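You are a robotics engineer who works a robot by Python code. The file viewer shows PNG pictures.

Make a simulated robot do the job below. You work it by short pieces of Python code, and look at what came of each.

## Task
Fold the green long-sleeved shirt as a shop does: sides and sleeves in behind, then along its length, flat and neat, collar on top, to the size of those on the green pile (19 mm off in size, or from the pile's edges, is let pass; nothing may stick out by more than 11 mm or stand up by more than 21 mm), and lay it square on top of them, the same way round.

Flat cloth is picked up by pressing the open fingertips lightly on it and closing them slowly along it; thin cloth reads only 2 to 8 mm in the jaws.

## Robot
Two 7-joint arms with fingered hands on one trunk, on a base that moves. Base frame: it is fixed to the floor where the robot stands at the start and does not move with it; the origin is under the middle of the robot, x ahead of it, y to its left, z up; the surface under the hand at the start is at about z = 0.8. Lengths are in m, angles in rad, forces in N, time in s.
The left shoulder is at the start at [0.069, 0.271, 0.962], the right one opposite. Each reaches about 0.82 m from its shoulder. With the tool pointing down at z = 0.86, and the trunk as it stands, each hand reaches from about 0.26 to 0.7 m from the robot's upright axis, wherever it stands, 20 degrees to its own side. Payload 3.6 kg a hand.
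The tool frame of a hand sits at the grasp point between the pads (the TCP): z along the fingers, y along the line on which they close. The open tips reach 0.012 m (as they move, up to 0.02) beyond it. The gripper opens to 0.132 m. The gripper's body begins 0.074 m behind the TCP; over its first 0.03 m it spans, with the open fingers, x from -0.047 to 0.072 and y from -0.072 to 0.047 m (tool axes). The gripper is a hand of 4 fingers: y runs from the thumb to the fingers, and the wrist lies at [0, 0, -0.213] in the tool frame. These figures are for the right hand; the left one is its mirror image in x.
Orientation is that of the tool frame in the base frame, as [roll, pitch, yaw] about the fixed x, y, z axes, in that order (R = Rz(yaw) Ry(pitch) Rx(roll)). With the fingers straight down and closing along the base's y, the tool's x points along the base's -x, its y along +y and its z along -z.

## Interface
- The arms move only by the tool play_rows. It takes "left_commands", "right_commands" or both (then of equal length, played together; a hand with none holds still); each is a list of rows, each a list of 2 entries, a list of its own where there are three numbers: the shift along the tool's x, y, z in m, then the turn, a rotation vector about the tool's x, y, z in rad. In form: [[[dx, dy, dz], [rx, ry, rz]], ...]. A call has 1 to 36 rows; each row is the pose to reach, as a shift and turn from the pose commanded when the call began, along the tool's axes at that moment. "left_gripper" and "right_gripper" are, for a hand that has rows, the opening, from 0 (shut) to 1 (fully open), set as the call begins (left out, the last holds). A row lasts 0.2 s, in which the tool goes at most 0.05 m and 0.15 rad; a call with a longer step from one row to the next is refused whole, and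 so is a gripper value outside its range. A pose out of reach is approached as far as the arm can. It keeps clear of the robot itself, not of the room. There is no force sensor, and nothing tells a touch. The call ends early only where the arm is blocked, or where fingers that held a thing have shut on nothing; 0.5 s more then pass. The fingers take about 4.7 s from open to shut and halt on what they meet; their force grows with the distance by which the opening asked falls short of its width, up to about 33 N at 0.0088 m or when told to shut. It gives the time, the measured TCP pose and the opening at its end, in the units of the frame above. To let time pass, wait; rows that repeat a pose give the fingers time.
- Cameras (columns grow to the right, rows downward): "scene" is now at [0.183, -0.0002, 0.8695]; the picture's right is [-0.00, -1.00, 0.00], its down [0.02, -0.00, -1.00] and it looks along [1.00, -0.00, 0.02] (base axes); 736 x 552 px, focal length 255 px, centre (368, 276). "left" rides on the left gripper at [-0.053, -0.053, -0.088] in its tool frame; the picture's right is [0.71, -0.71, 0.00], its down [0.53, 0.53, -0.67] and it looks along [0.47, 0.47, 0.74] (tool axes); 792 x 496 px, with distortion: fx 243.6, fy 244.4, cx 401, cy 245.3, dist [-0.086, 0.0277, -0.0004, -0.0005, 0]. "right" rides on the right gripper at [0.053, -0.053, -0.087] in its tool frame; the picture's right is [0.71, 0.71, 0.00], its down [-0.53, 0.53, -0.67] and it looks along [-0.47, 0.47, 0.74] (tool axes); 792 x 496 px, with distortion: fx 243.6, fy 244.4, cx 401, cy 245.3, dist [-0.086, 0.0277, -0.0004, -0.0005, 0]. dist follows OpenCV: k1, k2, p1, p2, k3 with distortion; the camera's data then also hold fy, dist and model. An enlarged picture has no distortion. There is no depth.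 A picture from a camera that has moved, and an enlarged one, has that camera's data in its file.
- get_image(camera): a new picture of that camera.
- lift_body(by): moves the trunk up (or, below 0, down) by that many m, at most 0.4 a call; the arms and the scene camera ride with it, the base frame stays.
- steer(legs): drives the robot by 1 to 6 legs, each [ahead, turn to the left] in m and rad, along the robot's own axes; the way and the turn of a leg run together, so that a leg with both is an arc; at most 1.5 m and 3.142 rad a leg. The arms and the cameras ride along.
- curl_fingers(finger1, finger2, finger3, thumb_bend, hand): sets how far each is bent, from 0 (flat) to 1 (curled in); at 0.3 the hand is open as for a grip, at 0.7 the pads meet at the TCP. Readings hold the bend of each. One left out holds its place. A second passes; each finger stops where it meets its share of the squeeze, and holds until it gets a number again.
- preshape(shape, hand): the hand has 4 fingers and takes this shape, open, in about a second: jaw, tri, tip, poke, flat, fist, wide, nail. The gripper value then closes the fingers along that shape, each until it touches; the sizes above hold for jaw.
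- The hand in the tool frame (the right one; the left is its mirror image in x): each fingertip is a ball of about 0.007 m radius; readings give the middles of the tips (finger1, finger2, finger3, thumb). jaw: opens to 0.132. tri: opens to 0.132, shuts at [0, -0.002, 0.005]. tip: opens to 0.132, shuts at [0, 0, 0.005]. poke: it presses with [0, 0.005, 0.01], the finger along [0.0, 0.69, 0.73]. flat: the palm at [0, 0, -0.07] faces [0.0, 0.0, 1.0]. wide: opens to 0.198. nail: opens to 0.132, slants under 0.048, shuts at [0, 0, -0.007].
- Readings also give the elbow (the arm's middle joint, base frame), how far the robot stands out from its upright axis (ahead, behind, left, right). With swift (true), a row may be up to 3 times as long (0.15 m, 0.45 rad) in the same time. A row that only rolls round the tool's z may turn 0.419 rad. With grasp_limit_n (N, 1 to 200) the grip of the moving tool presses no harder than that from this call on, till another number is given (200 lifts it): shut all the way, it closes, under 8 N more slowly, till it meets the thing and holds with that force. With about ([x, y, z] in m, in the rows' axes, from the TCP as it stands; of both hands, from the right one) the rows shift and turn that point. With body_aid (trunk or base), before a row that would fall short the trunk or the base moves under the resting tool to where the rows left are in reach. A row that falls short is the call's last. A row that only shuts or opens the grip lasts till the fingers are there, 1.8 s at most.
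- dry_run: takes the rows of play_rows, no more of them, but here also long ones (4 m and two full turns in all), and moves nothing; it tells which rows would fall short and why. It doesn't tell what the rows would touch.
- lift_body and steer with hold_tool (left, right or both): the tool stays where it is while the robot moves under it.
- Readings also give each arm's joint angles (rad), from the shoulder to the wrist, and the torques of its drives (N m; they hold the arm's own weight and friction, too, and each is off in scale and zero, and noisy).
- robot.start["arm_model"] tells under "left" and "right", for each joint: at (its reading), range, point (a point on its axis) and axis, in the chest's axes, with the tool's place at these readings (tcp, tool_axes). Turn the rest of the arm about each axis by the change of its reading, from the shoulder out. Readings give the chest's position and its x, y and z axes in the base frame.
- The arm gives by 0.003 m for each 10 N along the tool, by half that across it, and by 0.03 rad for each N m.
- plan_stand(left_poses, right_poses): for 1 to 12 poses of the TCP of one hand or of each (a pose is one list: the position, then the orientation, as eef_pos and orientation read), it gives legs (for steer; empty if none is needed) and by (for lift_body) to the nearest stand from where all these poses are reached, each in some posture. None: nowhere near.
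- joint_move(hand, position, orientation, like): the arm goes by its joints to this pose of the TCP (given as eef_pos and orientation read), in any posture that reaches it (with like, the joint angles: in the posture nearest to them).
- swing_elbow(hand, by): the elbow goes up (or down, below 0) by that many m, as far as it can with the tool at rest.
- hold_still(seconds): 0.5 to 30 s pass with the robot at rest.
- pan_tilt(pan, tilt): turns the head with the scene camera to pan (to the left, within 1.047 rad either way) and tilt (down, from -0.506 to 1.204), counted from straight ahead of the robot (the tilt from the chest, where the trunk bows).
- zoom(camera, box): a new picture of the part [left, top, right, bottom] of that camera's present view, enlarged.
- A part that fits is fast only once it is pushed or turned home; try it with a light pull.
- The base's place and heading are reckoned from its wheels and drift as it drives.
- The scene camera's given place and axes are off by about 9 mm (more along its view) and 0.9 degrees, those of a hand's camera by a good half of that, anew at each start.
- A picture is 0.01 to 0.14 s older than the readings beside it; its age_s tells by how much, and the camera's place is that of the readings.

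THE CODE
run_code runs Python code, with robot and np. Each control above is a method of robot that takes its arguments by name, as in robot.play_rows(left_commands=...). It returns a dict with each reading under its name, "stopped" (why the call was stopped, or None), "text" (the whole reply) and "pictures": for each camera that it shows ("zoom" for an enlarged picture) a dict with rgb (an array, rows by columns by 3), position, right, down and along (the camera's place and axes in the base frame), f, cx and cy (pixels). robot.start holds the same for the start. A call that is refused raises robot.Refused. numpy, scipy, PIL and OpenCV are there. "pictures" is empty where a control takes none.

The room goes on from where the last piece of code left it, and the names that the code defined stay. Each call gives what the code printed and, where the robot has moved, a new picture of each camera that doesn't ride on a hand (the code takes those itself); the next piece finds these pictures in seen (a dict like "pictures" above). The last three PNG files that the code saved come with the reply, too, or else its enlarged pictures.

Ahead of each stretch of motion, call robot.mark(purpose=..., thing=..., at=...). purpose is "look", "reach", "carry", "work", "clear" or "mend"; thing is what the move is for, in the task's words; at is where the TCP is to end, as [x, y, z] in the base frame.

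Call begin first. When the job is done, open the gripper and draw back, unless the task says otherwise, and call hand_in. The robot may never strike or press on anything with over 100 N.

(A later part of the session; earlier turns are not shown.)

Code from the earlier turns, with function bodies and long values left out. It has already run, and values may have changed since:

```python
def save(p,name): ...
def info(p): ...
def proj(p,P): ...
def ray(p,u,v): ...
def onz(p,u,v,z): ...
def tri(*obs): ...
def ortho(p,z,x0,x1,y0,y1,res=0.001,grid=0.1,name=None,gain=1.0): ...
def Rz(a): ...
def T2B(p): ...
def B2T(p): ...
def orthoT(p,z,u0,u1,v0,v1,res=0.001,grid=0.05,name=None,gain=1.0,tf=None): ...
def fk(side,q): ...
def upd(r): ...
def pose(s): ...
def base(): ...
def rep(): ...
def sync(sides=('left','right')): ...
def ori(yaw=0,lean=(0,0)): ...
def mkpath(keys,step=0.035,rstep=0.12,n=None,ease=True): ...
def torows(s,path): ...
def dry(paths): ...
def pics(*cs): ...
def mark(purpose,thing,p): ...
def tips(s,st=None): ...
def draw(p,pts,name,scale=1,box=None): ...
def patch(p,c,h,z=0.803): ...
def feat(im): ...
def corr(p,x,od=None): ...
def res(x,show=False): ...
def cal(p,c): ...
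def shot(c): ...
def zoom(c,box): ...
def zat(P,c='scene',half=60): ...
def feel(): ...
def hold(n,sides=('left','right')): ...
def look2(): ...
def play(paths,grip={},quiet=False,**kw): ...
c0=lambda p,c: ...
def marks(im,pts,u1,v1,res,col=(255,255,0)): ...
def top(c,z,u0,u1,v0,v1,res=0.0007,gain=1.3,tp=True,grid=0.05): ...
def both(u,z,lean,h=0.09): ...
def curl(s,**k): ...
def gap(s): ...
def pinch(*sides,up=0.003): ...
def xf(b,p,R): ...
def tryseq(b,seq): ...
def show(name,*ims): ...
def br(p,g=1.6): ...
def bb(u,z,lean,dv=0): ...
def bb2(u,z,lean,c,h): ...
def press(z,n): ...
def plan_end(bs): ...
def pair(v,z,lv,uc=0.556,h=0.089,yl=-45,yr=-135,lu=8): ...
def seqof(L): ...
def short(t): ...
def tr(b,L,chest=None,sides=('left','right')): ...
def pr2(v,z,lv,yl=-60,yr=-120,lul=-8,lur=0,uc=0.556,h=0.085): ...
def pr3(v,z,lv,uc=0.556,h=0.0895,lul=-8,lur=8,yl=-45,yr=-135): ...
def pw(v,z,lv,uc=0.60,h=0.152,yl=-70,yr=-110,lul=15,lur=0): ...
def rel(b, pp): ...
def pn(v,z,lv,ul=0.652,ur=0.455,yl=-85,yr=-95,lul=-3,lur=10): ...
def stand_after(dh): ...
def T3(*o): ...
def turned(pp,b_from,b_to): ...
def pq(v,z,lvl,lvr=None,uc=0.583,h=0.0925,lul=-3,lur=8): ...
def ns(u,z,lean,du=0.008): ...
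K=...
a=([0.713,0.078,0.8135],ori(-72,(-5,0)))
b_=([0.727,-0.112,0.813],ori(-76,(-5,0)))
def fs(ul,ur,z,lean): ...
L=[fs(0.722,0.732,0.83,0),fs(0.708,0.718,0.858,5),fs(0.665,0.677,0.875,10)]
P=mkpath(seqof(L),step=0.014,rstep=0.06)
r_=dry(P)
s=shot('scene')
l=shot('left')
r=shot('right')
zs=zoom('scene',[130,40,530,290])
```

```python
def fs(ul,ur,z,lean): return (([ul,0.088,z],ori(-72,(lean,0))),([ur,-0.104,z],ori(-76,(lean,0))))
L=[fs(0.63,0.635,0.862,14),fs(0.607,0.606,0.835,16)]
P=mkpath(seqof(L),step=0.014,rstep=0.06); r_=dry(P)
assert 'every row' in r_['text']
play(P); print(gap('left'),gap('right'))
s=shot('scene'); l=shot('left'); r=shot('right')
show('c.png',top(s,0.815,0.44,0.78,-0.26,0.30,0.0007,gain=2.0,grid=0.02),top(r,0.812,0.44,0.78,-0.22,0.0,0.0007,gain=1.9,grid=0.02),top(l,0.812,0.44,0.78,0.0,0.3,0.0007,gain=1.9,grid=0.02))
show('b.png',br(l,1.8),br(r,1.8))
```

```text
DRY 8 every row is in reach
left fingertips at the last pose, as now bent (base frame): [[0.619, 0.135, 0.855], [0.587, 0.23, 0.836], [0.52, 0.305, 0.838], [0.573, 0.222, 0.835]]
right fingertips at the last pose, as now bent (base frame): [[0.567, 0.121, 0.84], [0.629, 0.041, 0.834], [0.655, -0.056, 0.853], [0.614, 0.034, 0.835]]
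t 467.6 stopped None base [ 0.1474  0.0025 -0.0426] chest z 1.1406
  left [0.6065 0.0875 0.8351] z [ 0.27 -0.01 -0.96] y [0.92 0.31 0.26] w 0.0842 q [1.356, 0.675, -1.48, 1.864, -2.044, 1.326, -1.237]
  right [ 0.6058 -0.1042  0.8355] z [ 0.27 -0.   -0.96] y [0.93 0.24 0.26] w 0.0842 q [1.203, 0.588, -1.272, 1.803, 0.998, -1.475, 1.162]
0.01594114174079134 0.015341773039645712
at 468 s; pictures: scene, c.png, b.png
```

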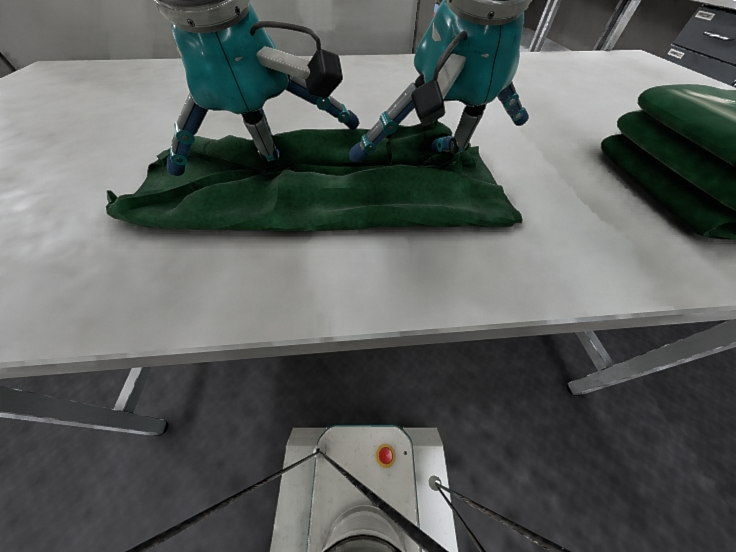

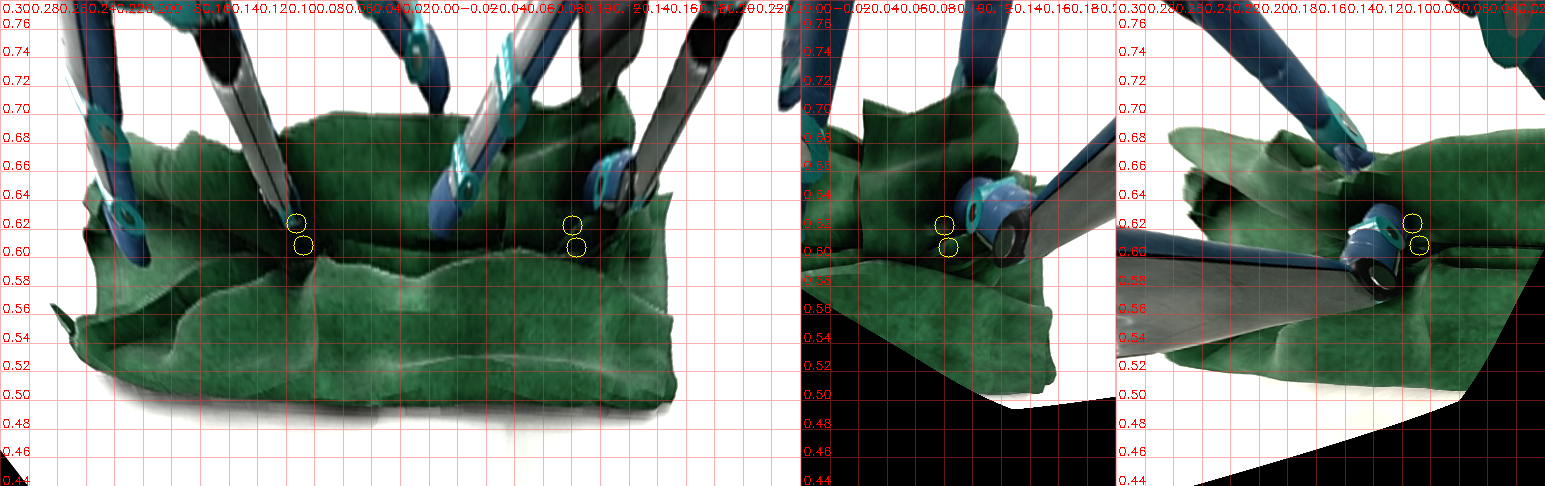

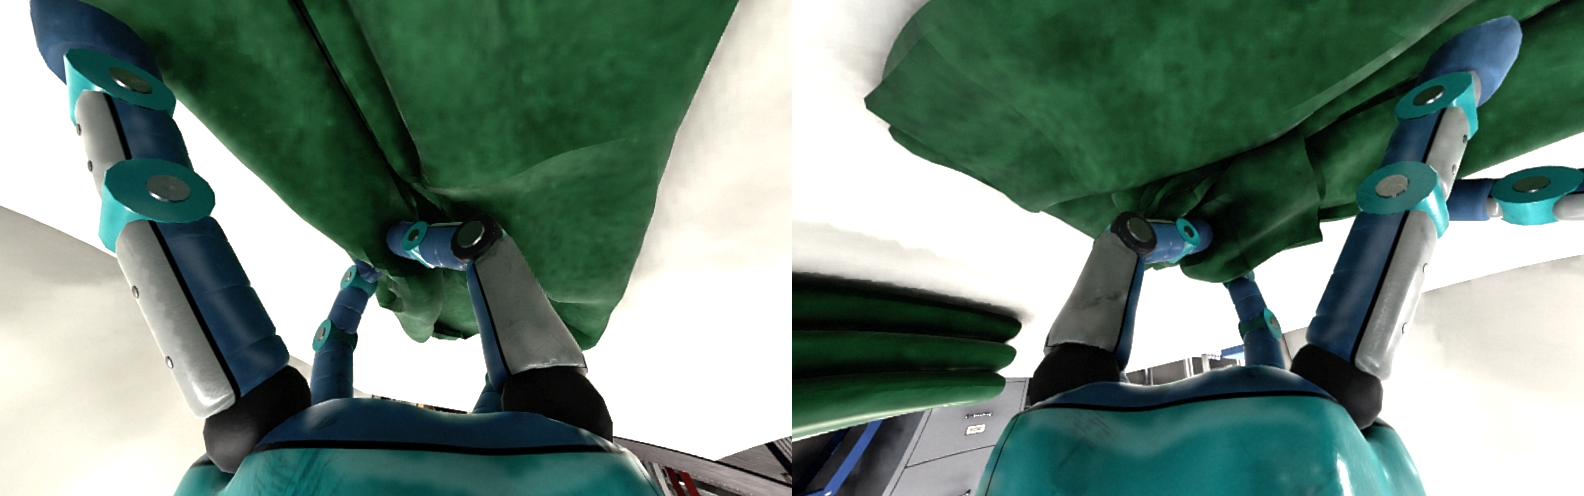

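```python
zs=zoom('scene',[400,105,540,235]); zr=zoom('right',[230,170,460,315]); zs2=zoom('scene',[95,105,295,240])
show('a.png',br(zs2,2.4),br(zs,2.4)); show('b.png',br(zr,2.2))
```

```text
at 468 s; pictures: a.png, b.png
```

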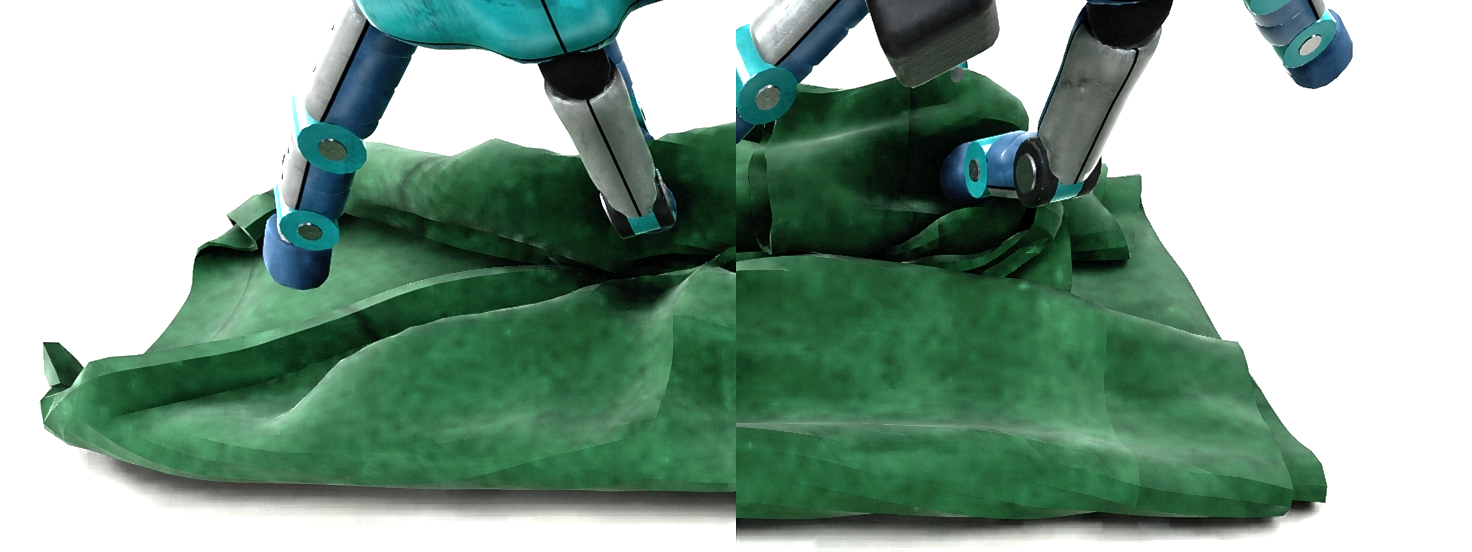

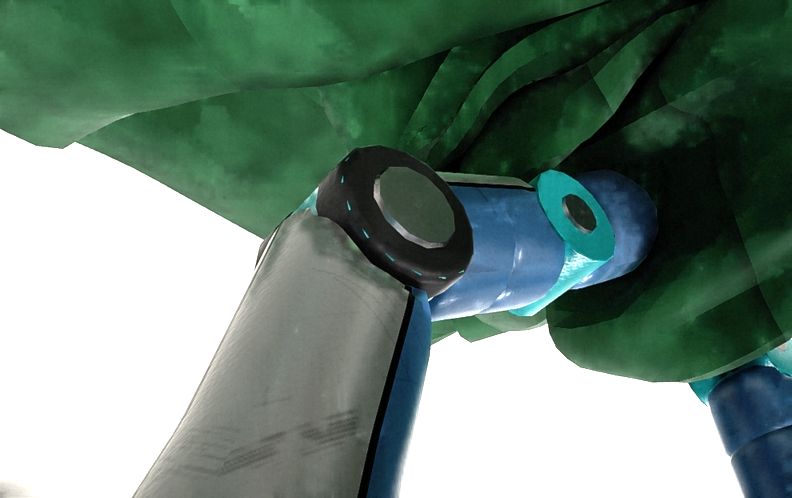

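```python
for nm,px,zz in (('far fold top',(405,176),(0.808,0.815)),('flap corner',(392,259),(0.805,0.81)),('near fold',(589,502),(0.802,0.806)),('near flap corner',(505,341),(0.808,0.812)),('hem on table',(460,290),(0.802,))):
    print(nm,[B2T(onz(zs,*px,z)).round(3).tolist() for z in zz])
for nm,px,zz in (('shoulder far',(350,147),(0.82,0.83)),('neckL',(232,213),(0.81,0.82)),('neckR',(45,345),(0.82,0.83)),('neck mid',(175,320),(0.803,))):
    print(nm,[B2T(onz(zs2,*px,z)).round(3).tolist() for z in zz])
print([B2T(t).round(3) for t in tips('right')[[1,3]]],[B2T(t).round(3) for t in tips('left')[[1,3]]])
```

```text
far fold top [[0.658, -0.178, 0.808], [0.644, -0.171, 0.815]]
flap corner [[0.615, -0.162, 0.805], [0.607, -0.158, 0.81]]
near fold [[0.511, -0.182, 0.802], [0.507, -0.178, 0.806]]
near flap corner [[0.569, -0.179, 0.808], [0.563, -0.175, 0.812]]
hem on table [[0.603, -0.18, 0.802]]
shoulder far [[0.673, 0.21, 0.82], [0.651, 0.197, 0.83]]
neckL [[0.648, 0.248, 0.81], [0.629, 0.233, 0.82]]
neckR [[0.559, 0.256, 0.82], [0.544, 0.24, 0.83]]
neck mid [[0.595, 0.248, 0.803]]
[array([ 0.622, -0.1  ,  0.834]), array([ 0.607, -0.104,  0.836])] [array([0.623, 0.093, 0.836]), array([0.608, 0.088, 0.836])]
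at 468 s; pictures: none, as the robot has not moved
```

```python
mark('mend','far side of the green shirt',(0.645,-0.104,0.83))
L=[fs(0.64,0.642,0.855,14),fs(0.675,0.68,0.852,14),fs(0.66,0.665,0.838,18),fs(0.644,0.648,0.83,20)]
P=mkpath(seqof(L),step=0.014,rstep=0.06); r_=dry(P)
assert 'every row' in r_['text']
play(P); print(gap('left'),gap('right'))
s=shot('scene'); l=shot('left'); r=shot('right')
zs=zoom('scene',[400,105,540,235]); zs2=zoom('scene',[95,105,295,240])
show('a.png',br(zs2,2.4),br(zs,2.4))
show('c.png',top(s,0.81,0.44,0.78,-0.26,0.30,0.0007,gain=2.0,grid=0.02),top(r,0.81,0.44,0.78,-0.22,0.0,0.0007,gain=1.9,grid=0.02),top(l,0.81,0.44,0.78,0.0,0.3,0.0007,gain=1.9,grid=0.02))
show('b.png',br(l,1.8),br(r,1.8))
```

```text
DRY 10 every row is in reach
left fingertips at the last pose, as now bent (base frame): [[0.653, 0.143, 0.852], [0.623, 0.238, 0.832], [0.555, 0.313, 0.831], [0.609, 0.23, 0.831]]
right fingertips at the last pose, as now bent (base frame): [[0.608, 0.131, 0.833], [0.67, 0.051, 0.83], [0.694, -0.046, 0.85], [0.656, 0.043, 0.83]]
t 470.3 stopped None base [ 0.1474  0.0025 -0.0426] chest z 1.1406
  left [0.6444 0.0884 0.8298] z [ 0.34 -0.   -0.94] y [0.89 0.31 0.32] w 0.0842 q [1.358, 0.653, -1.496, 1.761, -2.107, 1.278, -1.283]
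  right [ 0.6484 -0.104   0.83  ] z [ 0.34 -0.   -0.94] y [0.91 0.24 0.33] w 0.0842 q [1.204, 0.557, -1.269, 1.674, 0.934, -1.407, 1.086]
0.01594114174079134 0.015341773039645712
at 470 s; pictures: scene, a.png, c.png, b.png
```

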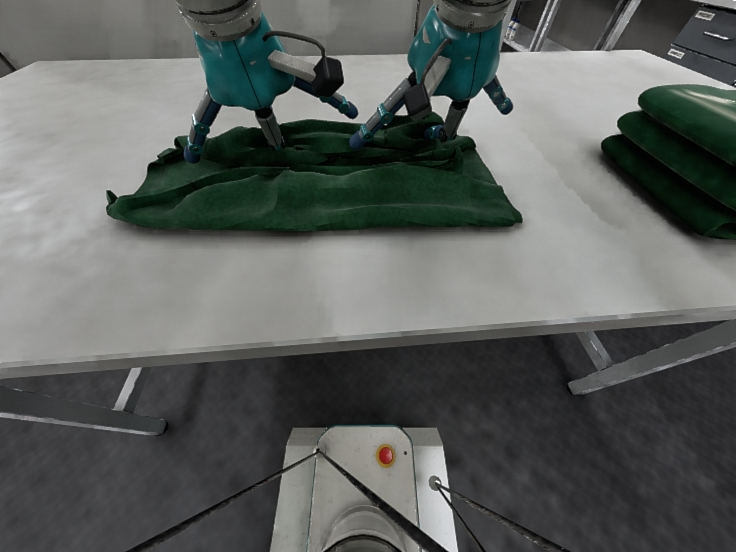

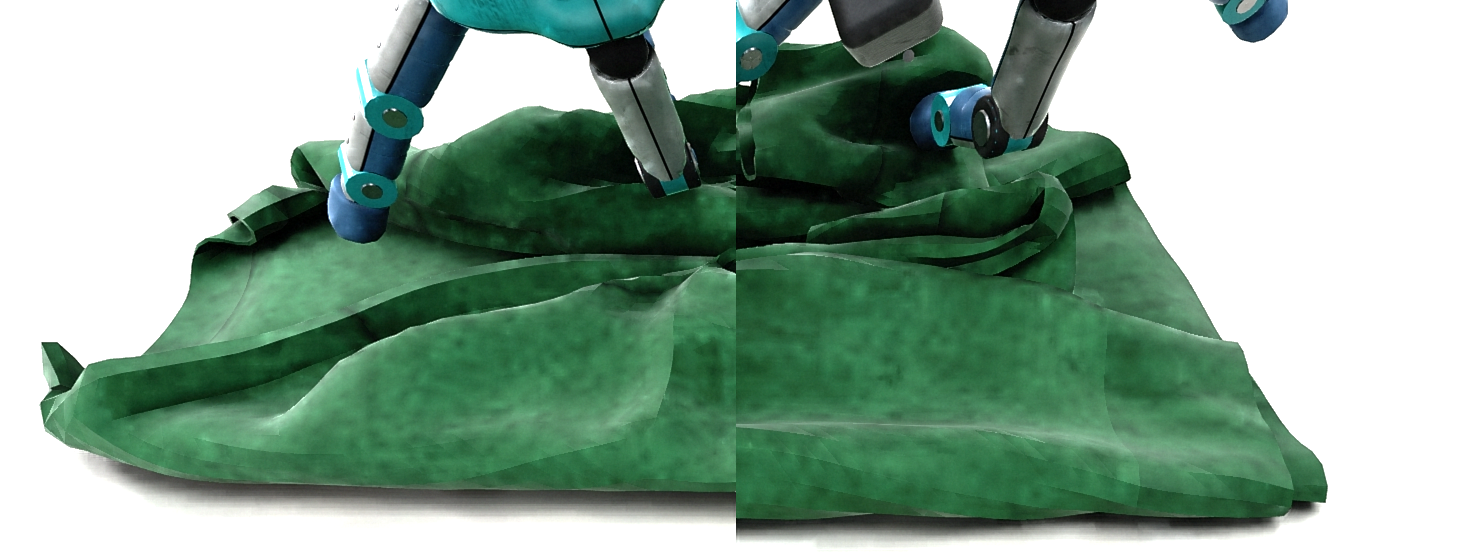

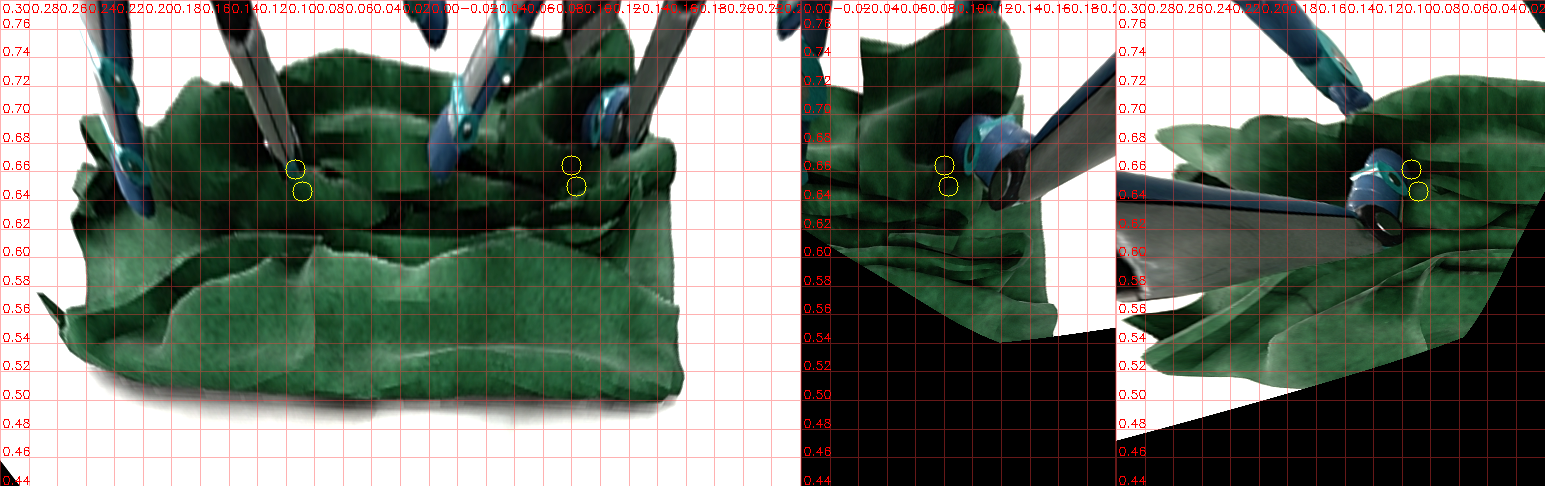

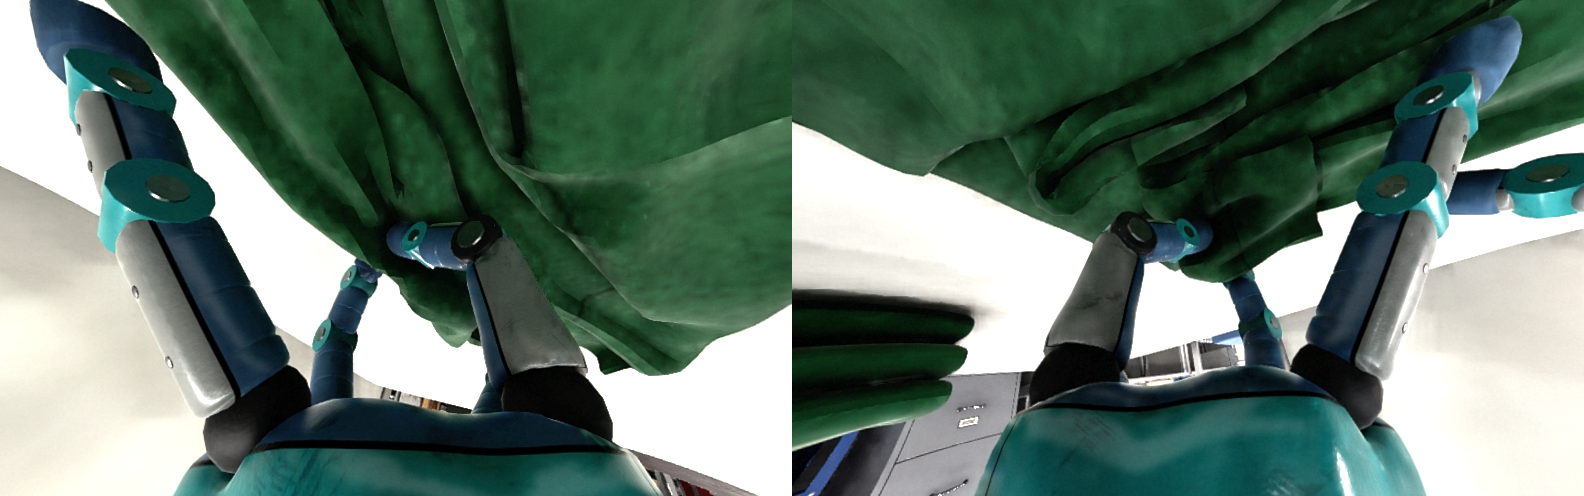

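```python
mark('work','far side of the green shirt',(0.61,-0.104,0.833))
curl('left',thumb_bend=0.55,finger2=0.68); curl('right',thumb_bend=0.55,finger2=0.68)
L=[fs(0.635,0.639,0.838,12),fs(0.612,0.615,0.834,3)]
P=mkpath(seqof(L),step=0.01,rstep=0.06)
play(P,quiet=True); feel()
zs0=zoom('scene',[95,90,535,290])
L=[fs(0.615,0.618,0.88,0),(([0.64,0.2,0.95],ori(-60)),([0.63,-0.13,0.95],ori(-60)))]
mark('clear','far side of the green shirt',L[-1][1][0])
play(mkpath(seqof(L),step=0.035))
s=shot('scene'); l=shot('left'); r=shot('right')
zs=zoom('scene',[315,105,540,260]); zs2=zoom('scene',[95,105,320,260])
show('a.png',br(zs2,2.4),br(zs,2.4))
show('c.png',top(s,0.81,0.44,0.78,-0.26,0.30,0.0007,gain=2.0,grid=0.02),top(r,0.81,0.44,0.78,-0.22,0.1,0.0007,gain=1.9,grid=0.02),top(l,0.81,0.44,0.78,0.05,0.3,0.0007,gain=1.9,grid=0.02))
show('b.png',br(l,1.8),br(r,1.8))
```

```text
curl left [[9.7, 5.4], [-29.1, 4.0]] [0.0, 0.68, 0.0, 0.56] 
 curl right [[9.8, 3.9], [-31.0, 4.9]] [0.0, 0.68, 0.0, 0.55] 
  left cmd [0.612 0.088 0.834] err [-0.1 -0.3 -0.4] tips [[9.7, 5.4], [-31.2, 4.3]] w 0.0898 tq [13.43, 3.51, 5.66, 0.68]
  right cmd [ 0.615 -0.104  0.834] err [-0.4 -0.8  0.2] tips [[9.8, 3.9], [-31.0, 4.9]] w 0.0898 tq [17.75, 2.74, 4.43, 0.3]
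t 475.7 stopped None base [ 0.1474  0.0025 -0.0426] chest z 1.1411
  left [0.6403 0.2002 0.9496] z [-0. -0. -1.] y [ 0.87  0.5  -0.  ] w 0.0898 q [1.459, 0.983, -1.304, 1.71, -1.497, 1.503, -1.552]
  right [ 0.6299 -0.1298  0.9502] z [ 0.  0. -1.] y [0.87 0.5  0.  ] w 0.0898 q [1.386, 0.63, -1.08, 1.56, 1.468, -1.702, 0.613]
at 476 s; pictures: scene, a.png, c.png, b.png
```

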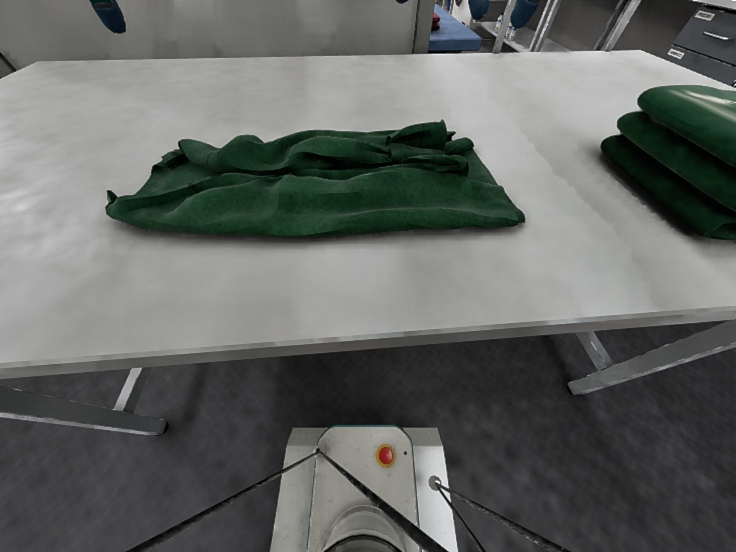

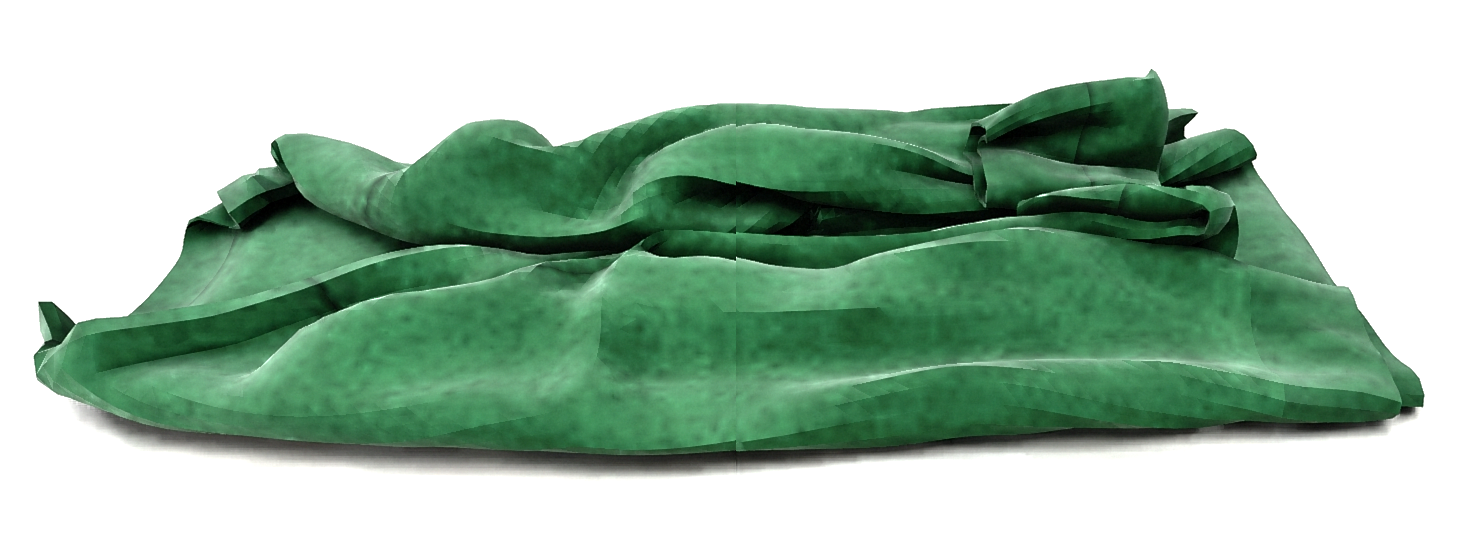

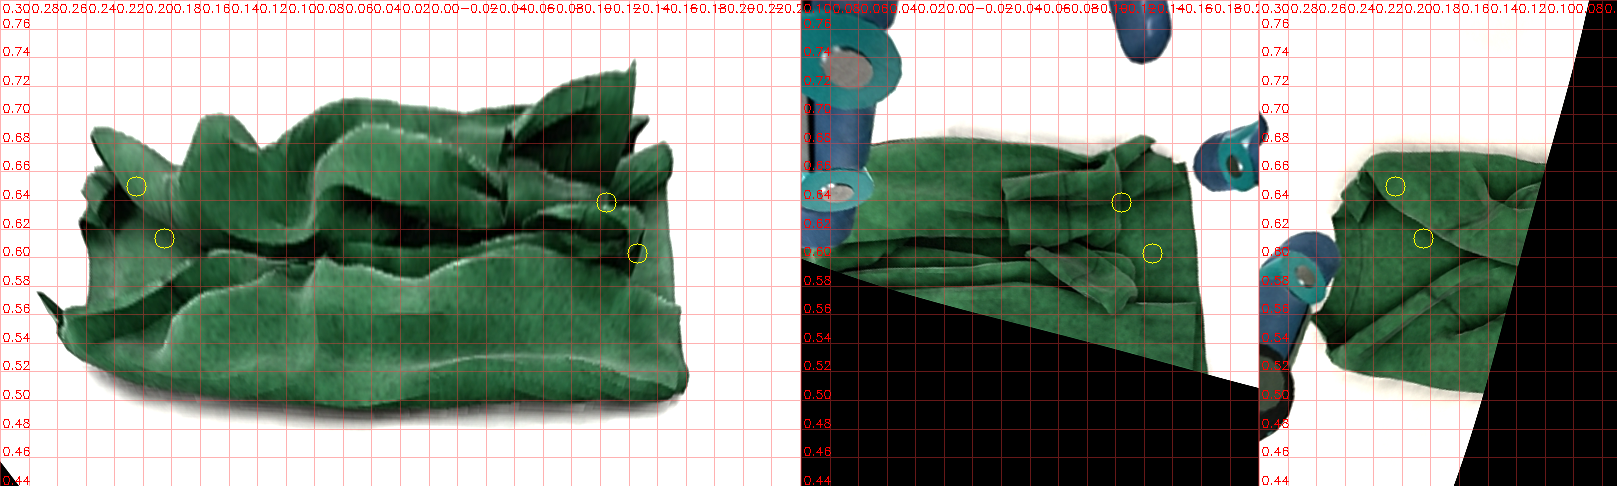

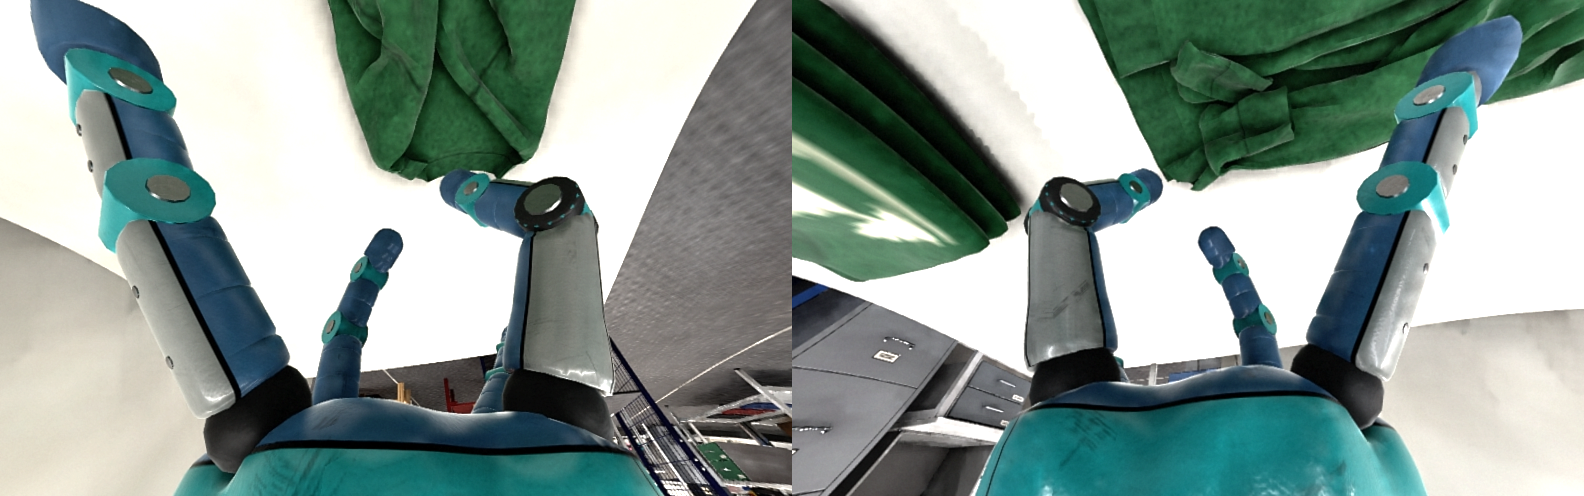

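```python
zl=zoom('left',[300,0,590,182]); zr=zoom('right',[340,30,630,212])
show('a.png',br(zl,2.1),br(zr,2.1))
z3=zoom('scene',[365,105,490,195]); z4=zoom('scene',[200,105,370,195])
show('b.png',br(z4,2.5),br(z3,2.5))
```

```text
at 476 s; pictures: a.png, b.png
```

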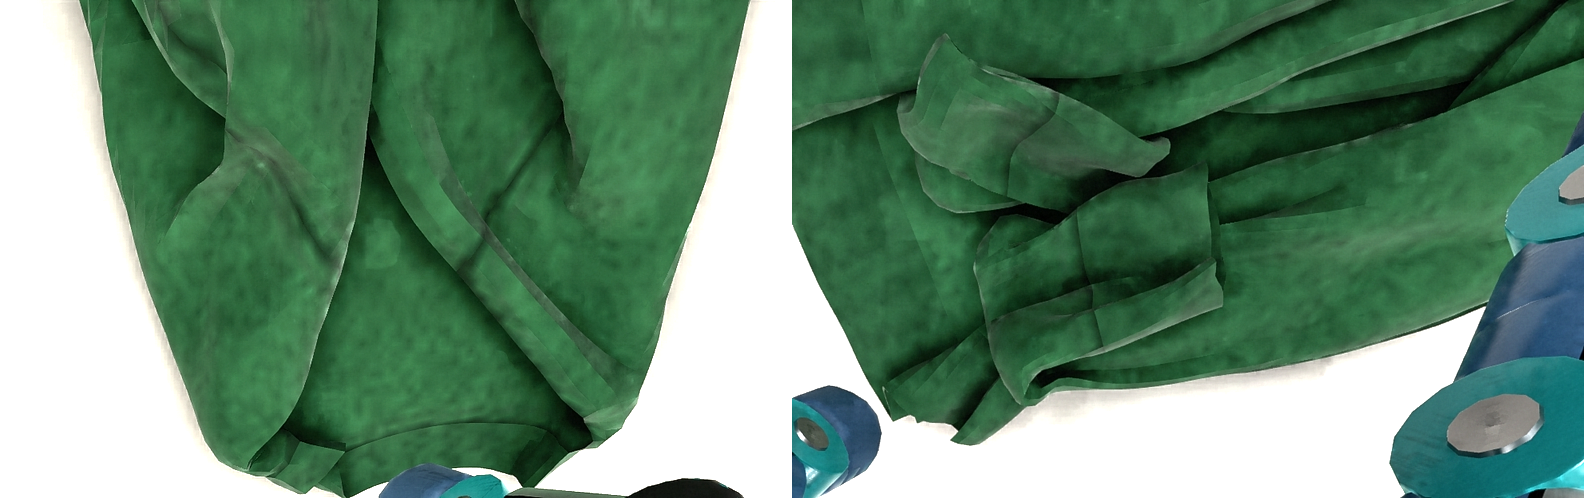

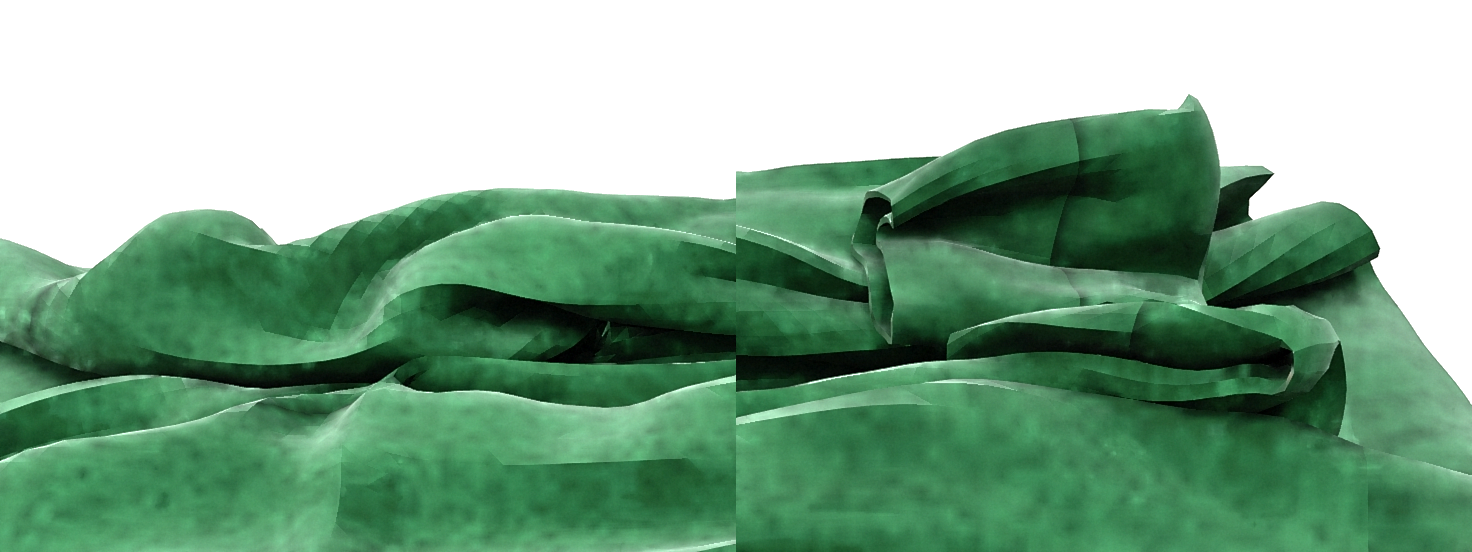

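```python
mark('mend','far side of the green shirt',(0.675,-0.10,0.82))
P=mkpath(seqof([(([0.685,0.08,0.89],ori(-72)),([0.685,-0.10,0.89],ori(-74)))]),step=0.035); r_=dry(P)
assert 'every row' in r_['text']
play(P)
curl('left',finger2=0.6,thumb_bend=0.6); curl('right',finger2=0.6,thumb_bend=0.6)
l0,r0=l,r
s=shot('scene'); l=shot('left'); r=shot('right')
show('c.png',top(l,0.82,0.56,0.74,-0.04,0.22,0.00035,gain=2.0,grid=0.02),top(r,0.82,0.56,0.74,-0.2,0.06,0.00035,gain=2.0,grid=0.02))
zl=zoom('left',[250,0,620,232]); zr=zoom('right',[300,0,670,232])
show('b.png',br(zl,2.0),br(zr,2.0))
```

```text
DRY 6 every row is in reach
left fingertips at the last pose, as now bent (base frame): [[0.701, 0.146, 0.902], [0.658, 0.236, 0.885], [0.599, 0.315, 0.902], [0.623, 0.215, 0.885]]
right fingertips at the last pose, as now bent (base frame): [[0.642, 0.142, 0.902], [0.699, 0.06, 0.885], [0.738, -0.031, 0.902], [0.662, 0.04, 0.885]]
t 477.4 stopped None base [ 0.1474  0.0025 -0.0426] chest z 1.1411
  left [0.6849 0.0797 0.8898] z [-0.  0. -1.] y [ 0.95  0.31 -0.  ] w 0.0898 q [1.475, 0.541, -1.363, 1.271, -1.583, 1.449, -1.766]
  right [ 0.6852 -0.1002  0.8897] z [ 0. -0. -1.] y [0.96 0.27 0.  ] w 0.0898 q [1.375, 0.419, -1.138, 1.169, 1.36, -1.593, 0.663]
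 curl left [[22.0, 5.9], [-23.8, 5.4]] [0.0, 0.6, 0.0, 0.6] 
 curl right [[22.4, 4.4], [-23.0, 5.8]] [0.0, 0.6, 0.0, 0.6]
at 479 s; pictures: scene, c.png, b.png
```

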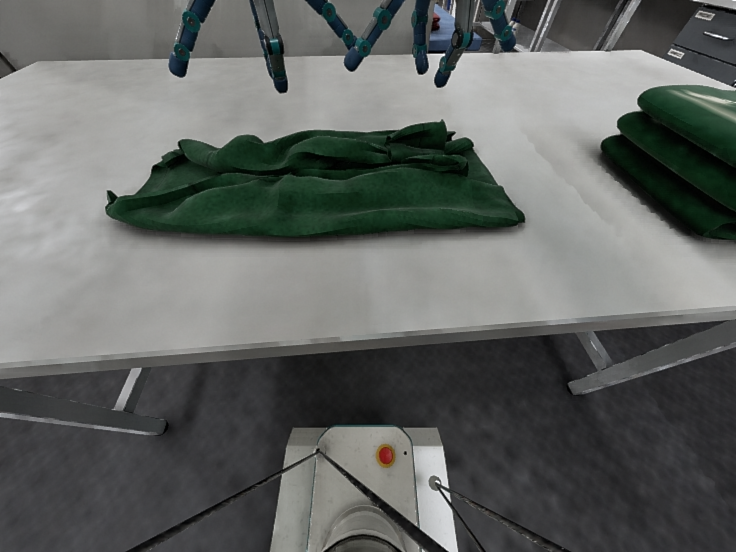

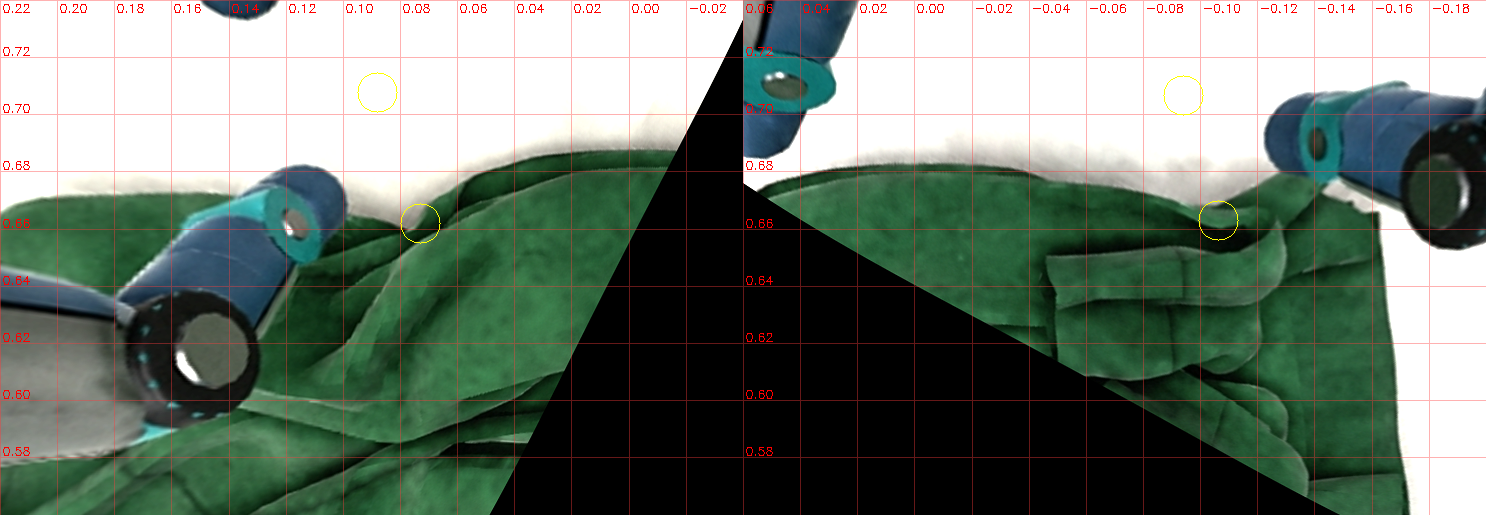

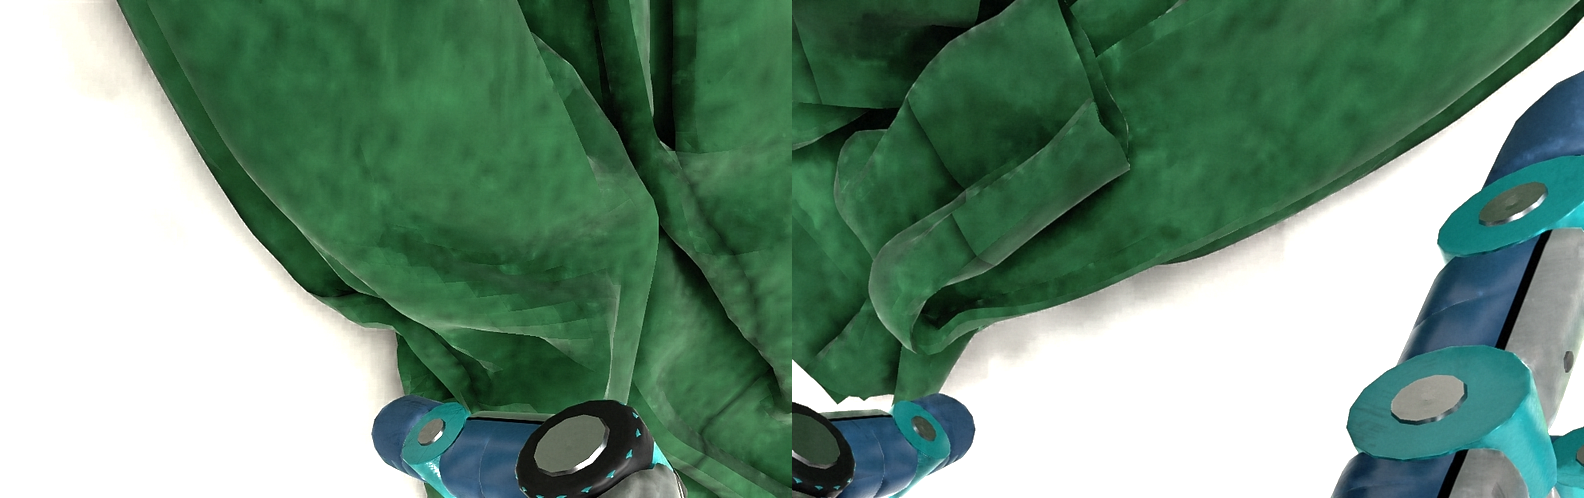

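```python
a=([0.676,0.036,0.8175],ori(-68,(-12,-7))); b_=([0.664,-0.114,0.8175],ori(-70,(-12,7)))
up=(([0.682,0.042,0.86],a[1]),([0.67,-0.112,0.865],b_[1]))
out=(([0.735,0.036,0.835],ori(-68,(-12,-7))),([0.73,-0.114,0.835],ori(-70,(-12,7))))
P=mkpath(seqof([up,(a,b_)]),step=0.02,rstep=0.08); r_=dry(P)
b=base(); print(tr([b[0],b[1],np.degrees(b[2])],[up,(a,b_),out]))
assert 'every row' in r_['text']
curl('left',thumb_bend=0.625); curl('right',thumb_bend=0.615)
play(P,quiet=True); feel()
pinch('left','right')
L=[(([0.682,0.036,0.84],a[1]),([0.672,-0.114,0.84],b_[1])),(([0.715,0.036,0.848],a[1]),([0.71,-0.114,0.848],b_[1]))]
play(mkpath(seqof(L),step=0.012)); print(gap('left'),gap('right'))
s=shot('scene'); l=shot('left'); r=shot('right')
zs=zoom('scene',[315,80,540,250]); zs2=zoom('scene',[95,80,320,250])
show('a.png',br(zs2,2.4),br(zs,2.4)); show('b.png',br(l,1.8),br(r,1.8))
```

```text
DRY 8 every row is in reach
left fingertips at the last pose, as now bent (base frame): [[0.71, 0.107, 0.833], [0.668, 0.198, 0.806], [0.597, 0.268, 0.826], [0.632, 0.172, 0.818]]
right fingertips at the last pose, as now bent (base frame): [[0.624, 0.118, 0.847], [0.691, 0.05, 0.809], [0.727, -0.046, 0.811], [0.653, 0.025, 0.816]]
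l[3] m is stretched 0.021/0.0; r[3] m is stretched 0.013/0.0
 curl left [[24.2, 6.5], [-20.2, 4.8]] [0.0, 0.6, 0.0, 0.62] 
 curl right [[22.4, 4.4], [-21.5, 4.2]] [0.0, 0.6, 0.0, 0.61] 
  left cmd [0.676  0.036  0.8175] err [ 0.6 -0.4  1.5] tips [[22.3, 5.1], [-20.2, 4.8]] w 0.0871 tq [13.91, 3.89, 3.56, 0.84]
  right cmd [ 0.664  -0.114   0.8175] err [ 0.2 -0.3 -0.1] tips [[22.4, 4.4], [-21.5, 4.2]] w 0.0871 tq [20.37, 2.96, 3.39, 0.65]
 curl left [[13.8, 6.4], [4.6, -3.6]] [0.0, 0.65, 0.0, 0.77] 
 curl right [[11.7, 3.2], [-3.4, 2.2]] [0.0, 0.68, 0.0, 0.68] 
gaps [np.float64(0.0125), np.float64(0.0151)]
t 486.9 stopped None base [ 0.1474  0.0025 -0.0426] chest z 1.1422
  left [0.7149 0.0357 0.8477] z [-0.21 -0.13 -0.97] y [ 0.9   0.36 -0.24] w 0.0842 q [1.466, 0.14, -1.295, 0.419, -1.417, 1.517, -2.192]
  right [ 0.7102 -0.1143  0.8479] z [-0.21  0.12 -0.97] y [ 0.92  0.35 -0.15] w 0.0845 q [1.388, 0.223, -1.093, 0.55, 1.499, -1.593, 0.164]
0.01254033492375702 0.014539944979263161
at 487 s; pictures: scene, a.png, b.png
```

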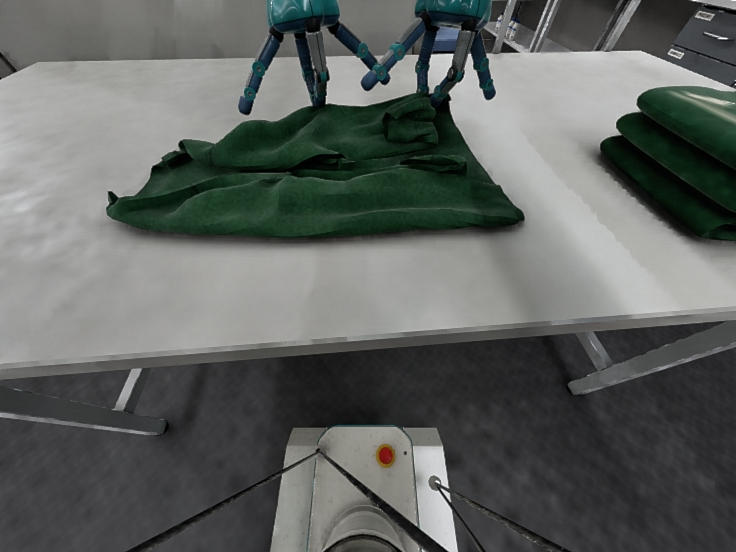

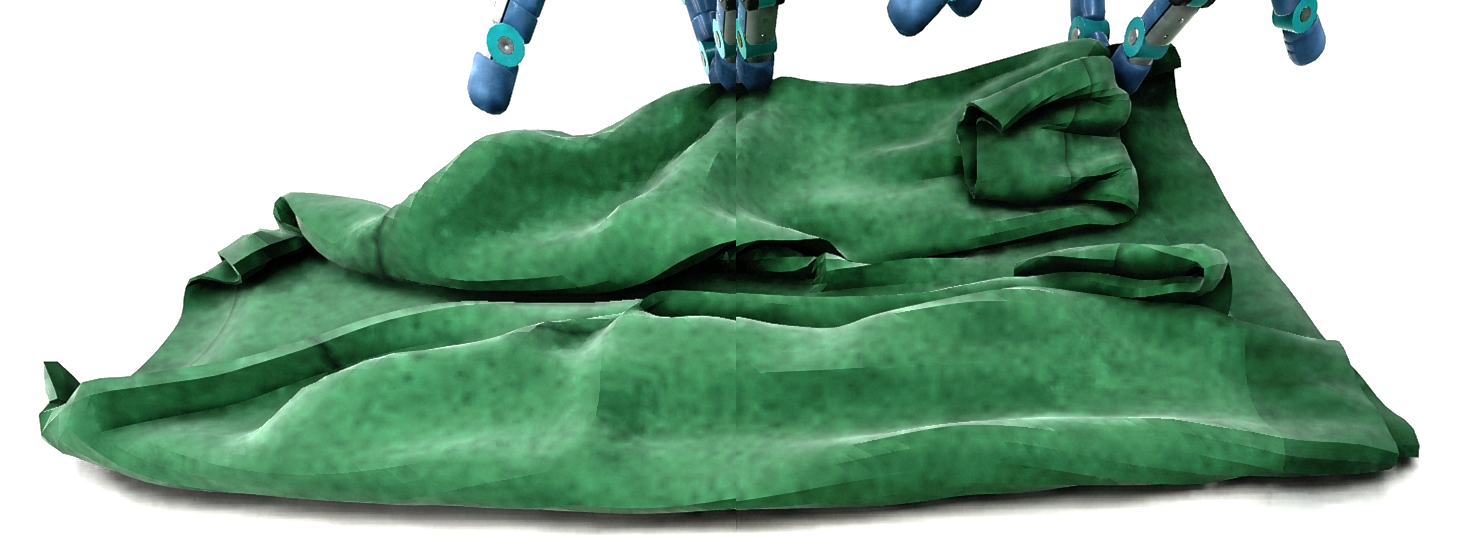

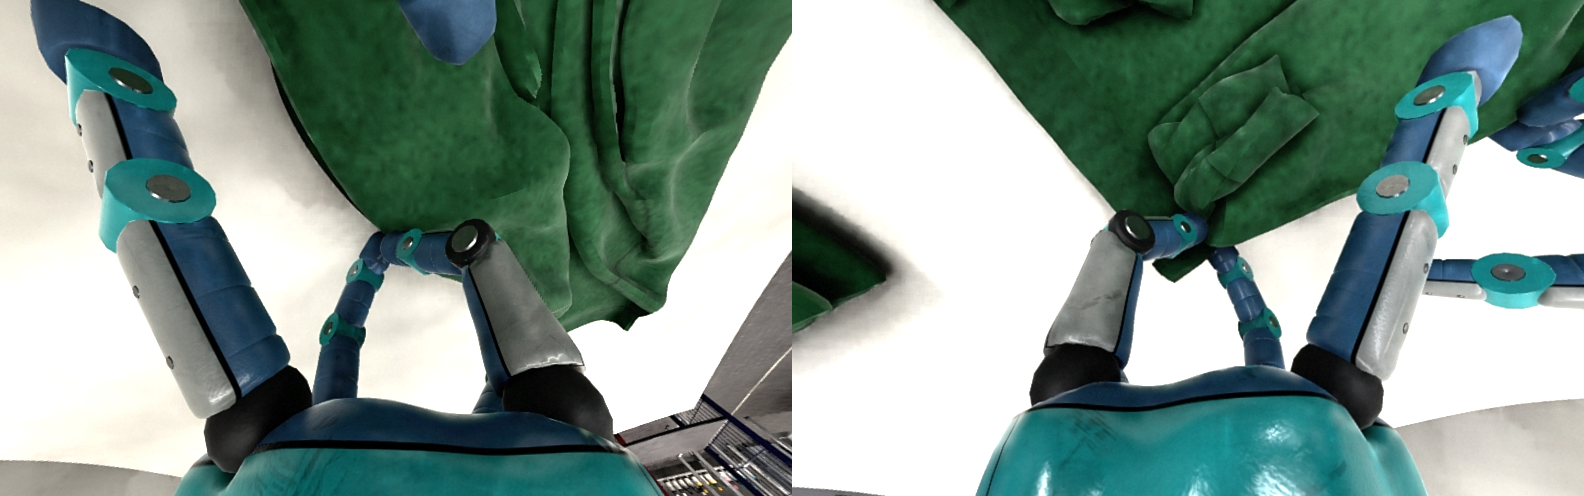

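```python
def fs(ul,ur,z,lean,lv=7): return (([ul,0.042,z],ori(-68,(lean,-lv))),([ur,-0.116,z],ori(-70,(lean,lv))))
P=mkpath(seqof([fs(0.748,0.743,0.838,3)]),step=0.01,rstep=0.06); r_=dry(P)
assert 'every row' in r_['text']
play(P); print(gap('left'),gap('right'))
s=shot('scene'); l=shot('left'); r=shot('right')
zs=zoom('scene',[315,80,540,250]); zs2=zoom('scene',[95,80,320,250])
show('a.png',br(zs2,2.4),br(zs,2.4)); show('b.png',br(l,1.8),br(r,1.8))
show('c.png',top(s,0.807,0.44,0.80,-0.26,0.30,0.0007,gain=2.0,grid=0.02))
```

```text
DRY 6 every row is in reach
left fingertips at the last pose, as now bent (base frame): [[0.775, 0.129, 0.863], [0.732, 0.215, 0.831], [0.663, 0.289, 0.837], [0.724, 0.211, 0.841]]
right fingertips at the last pose, as now bent (base frame): [[0.696, 0.134, 0.86], [0.76, 0.059, 0.836], [0.804, -0.031, 0.841], [0.749, 0.052, 0.836]]
t 489.0 stopped None base [ 0.1474  0.0025 -0.0426] chest z 1.1422
  left [0.7485 0.0419 0.8379] z [ 0.06 -0.13 -0.99] y [0.93 0.38 0.  ] w 0.0842 q [1.429, 0.305, -1.365, 0.784, -1.567, 1.257, -1.977]
  right [ 0.7435 -0.1167  0.8383] z [ 0.05  0.12 -0.99] y [0.94 0.34 0.09] w 0.0845 q [1.323, 0.339, -1.117, 0.824, 1.358, -1.374, 0.305]
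0.011794066304714418 0.01615239920259526
at 489 s; pictures: scene, a.png, b.png, c.png
```

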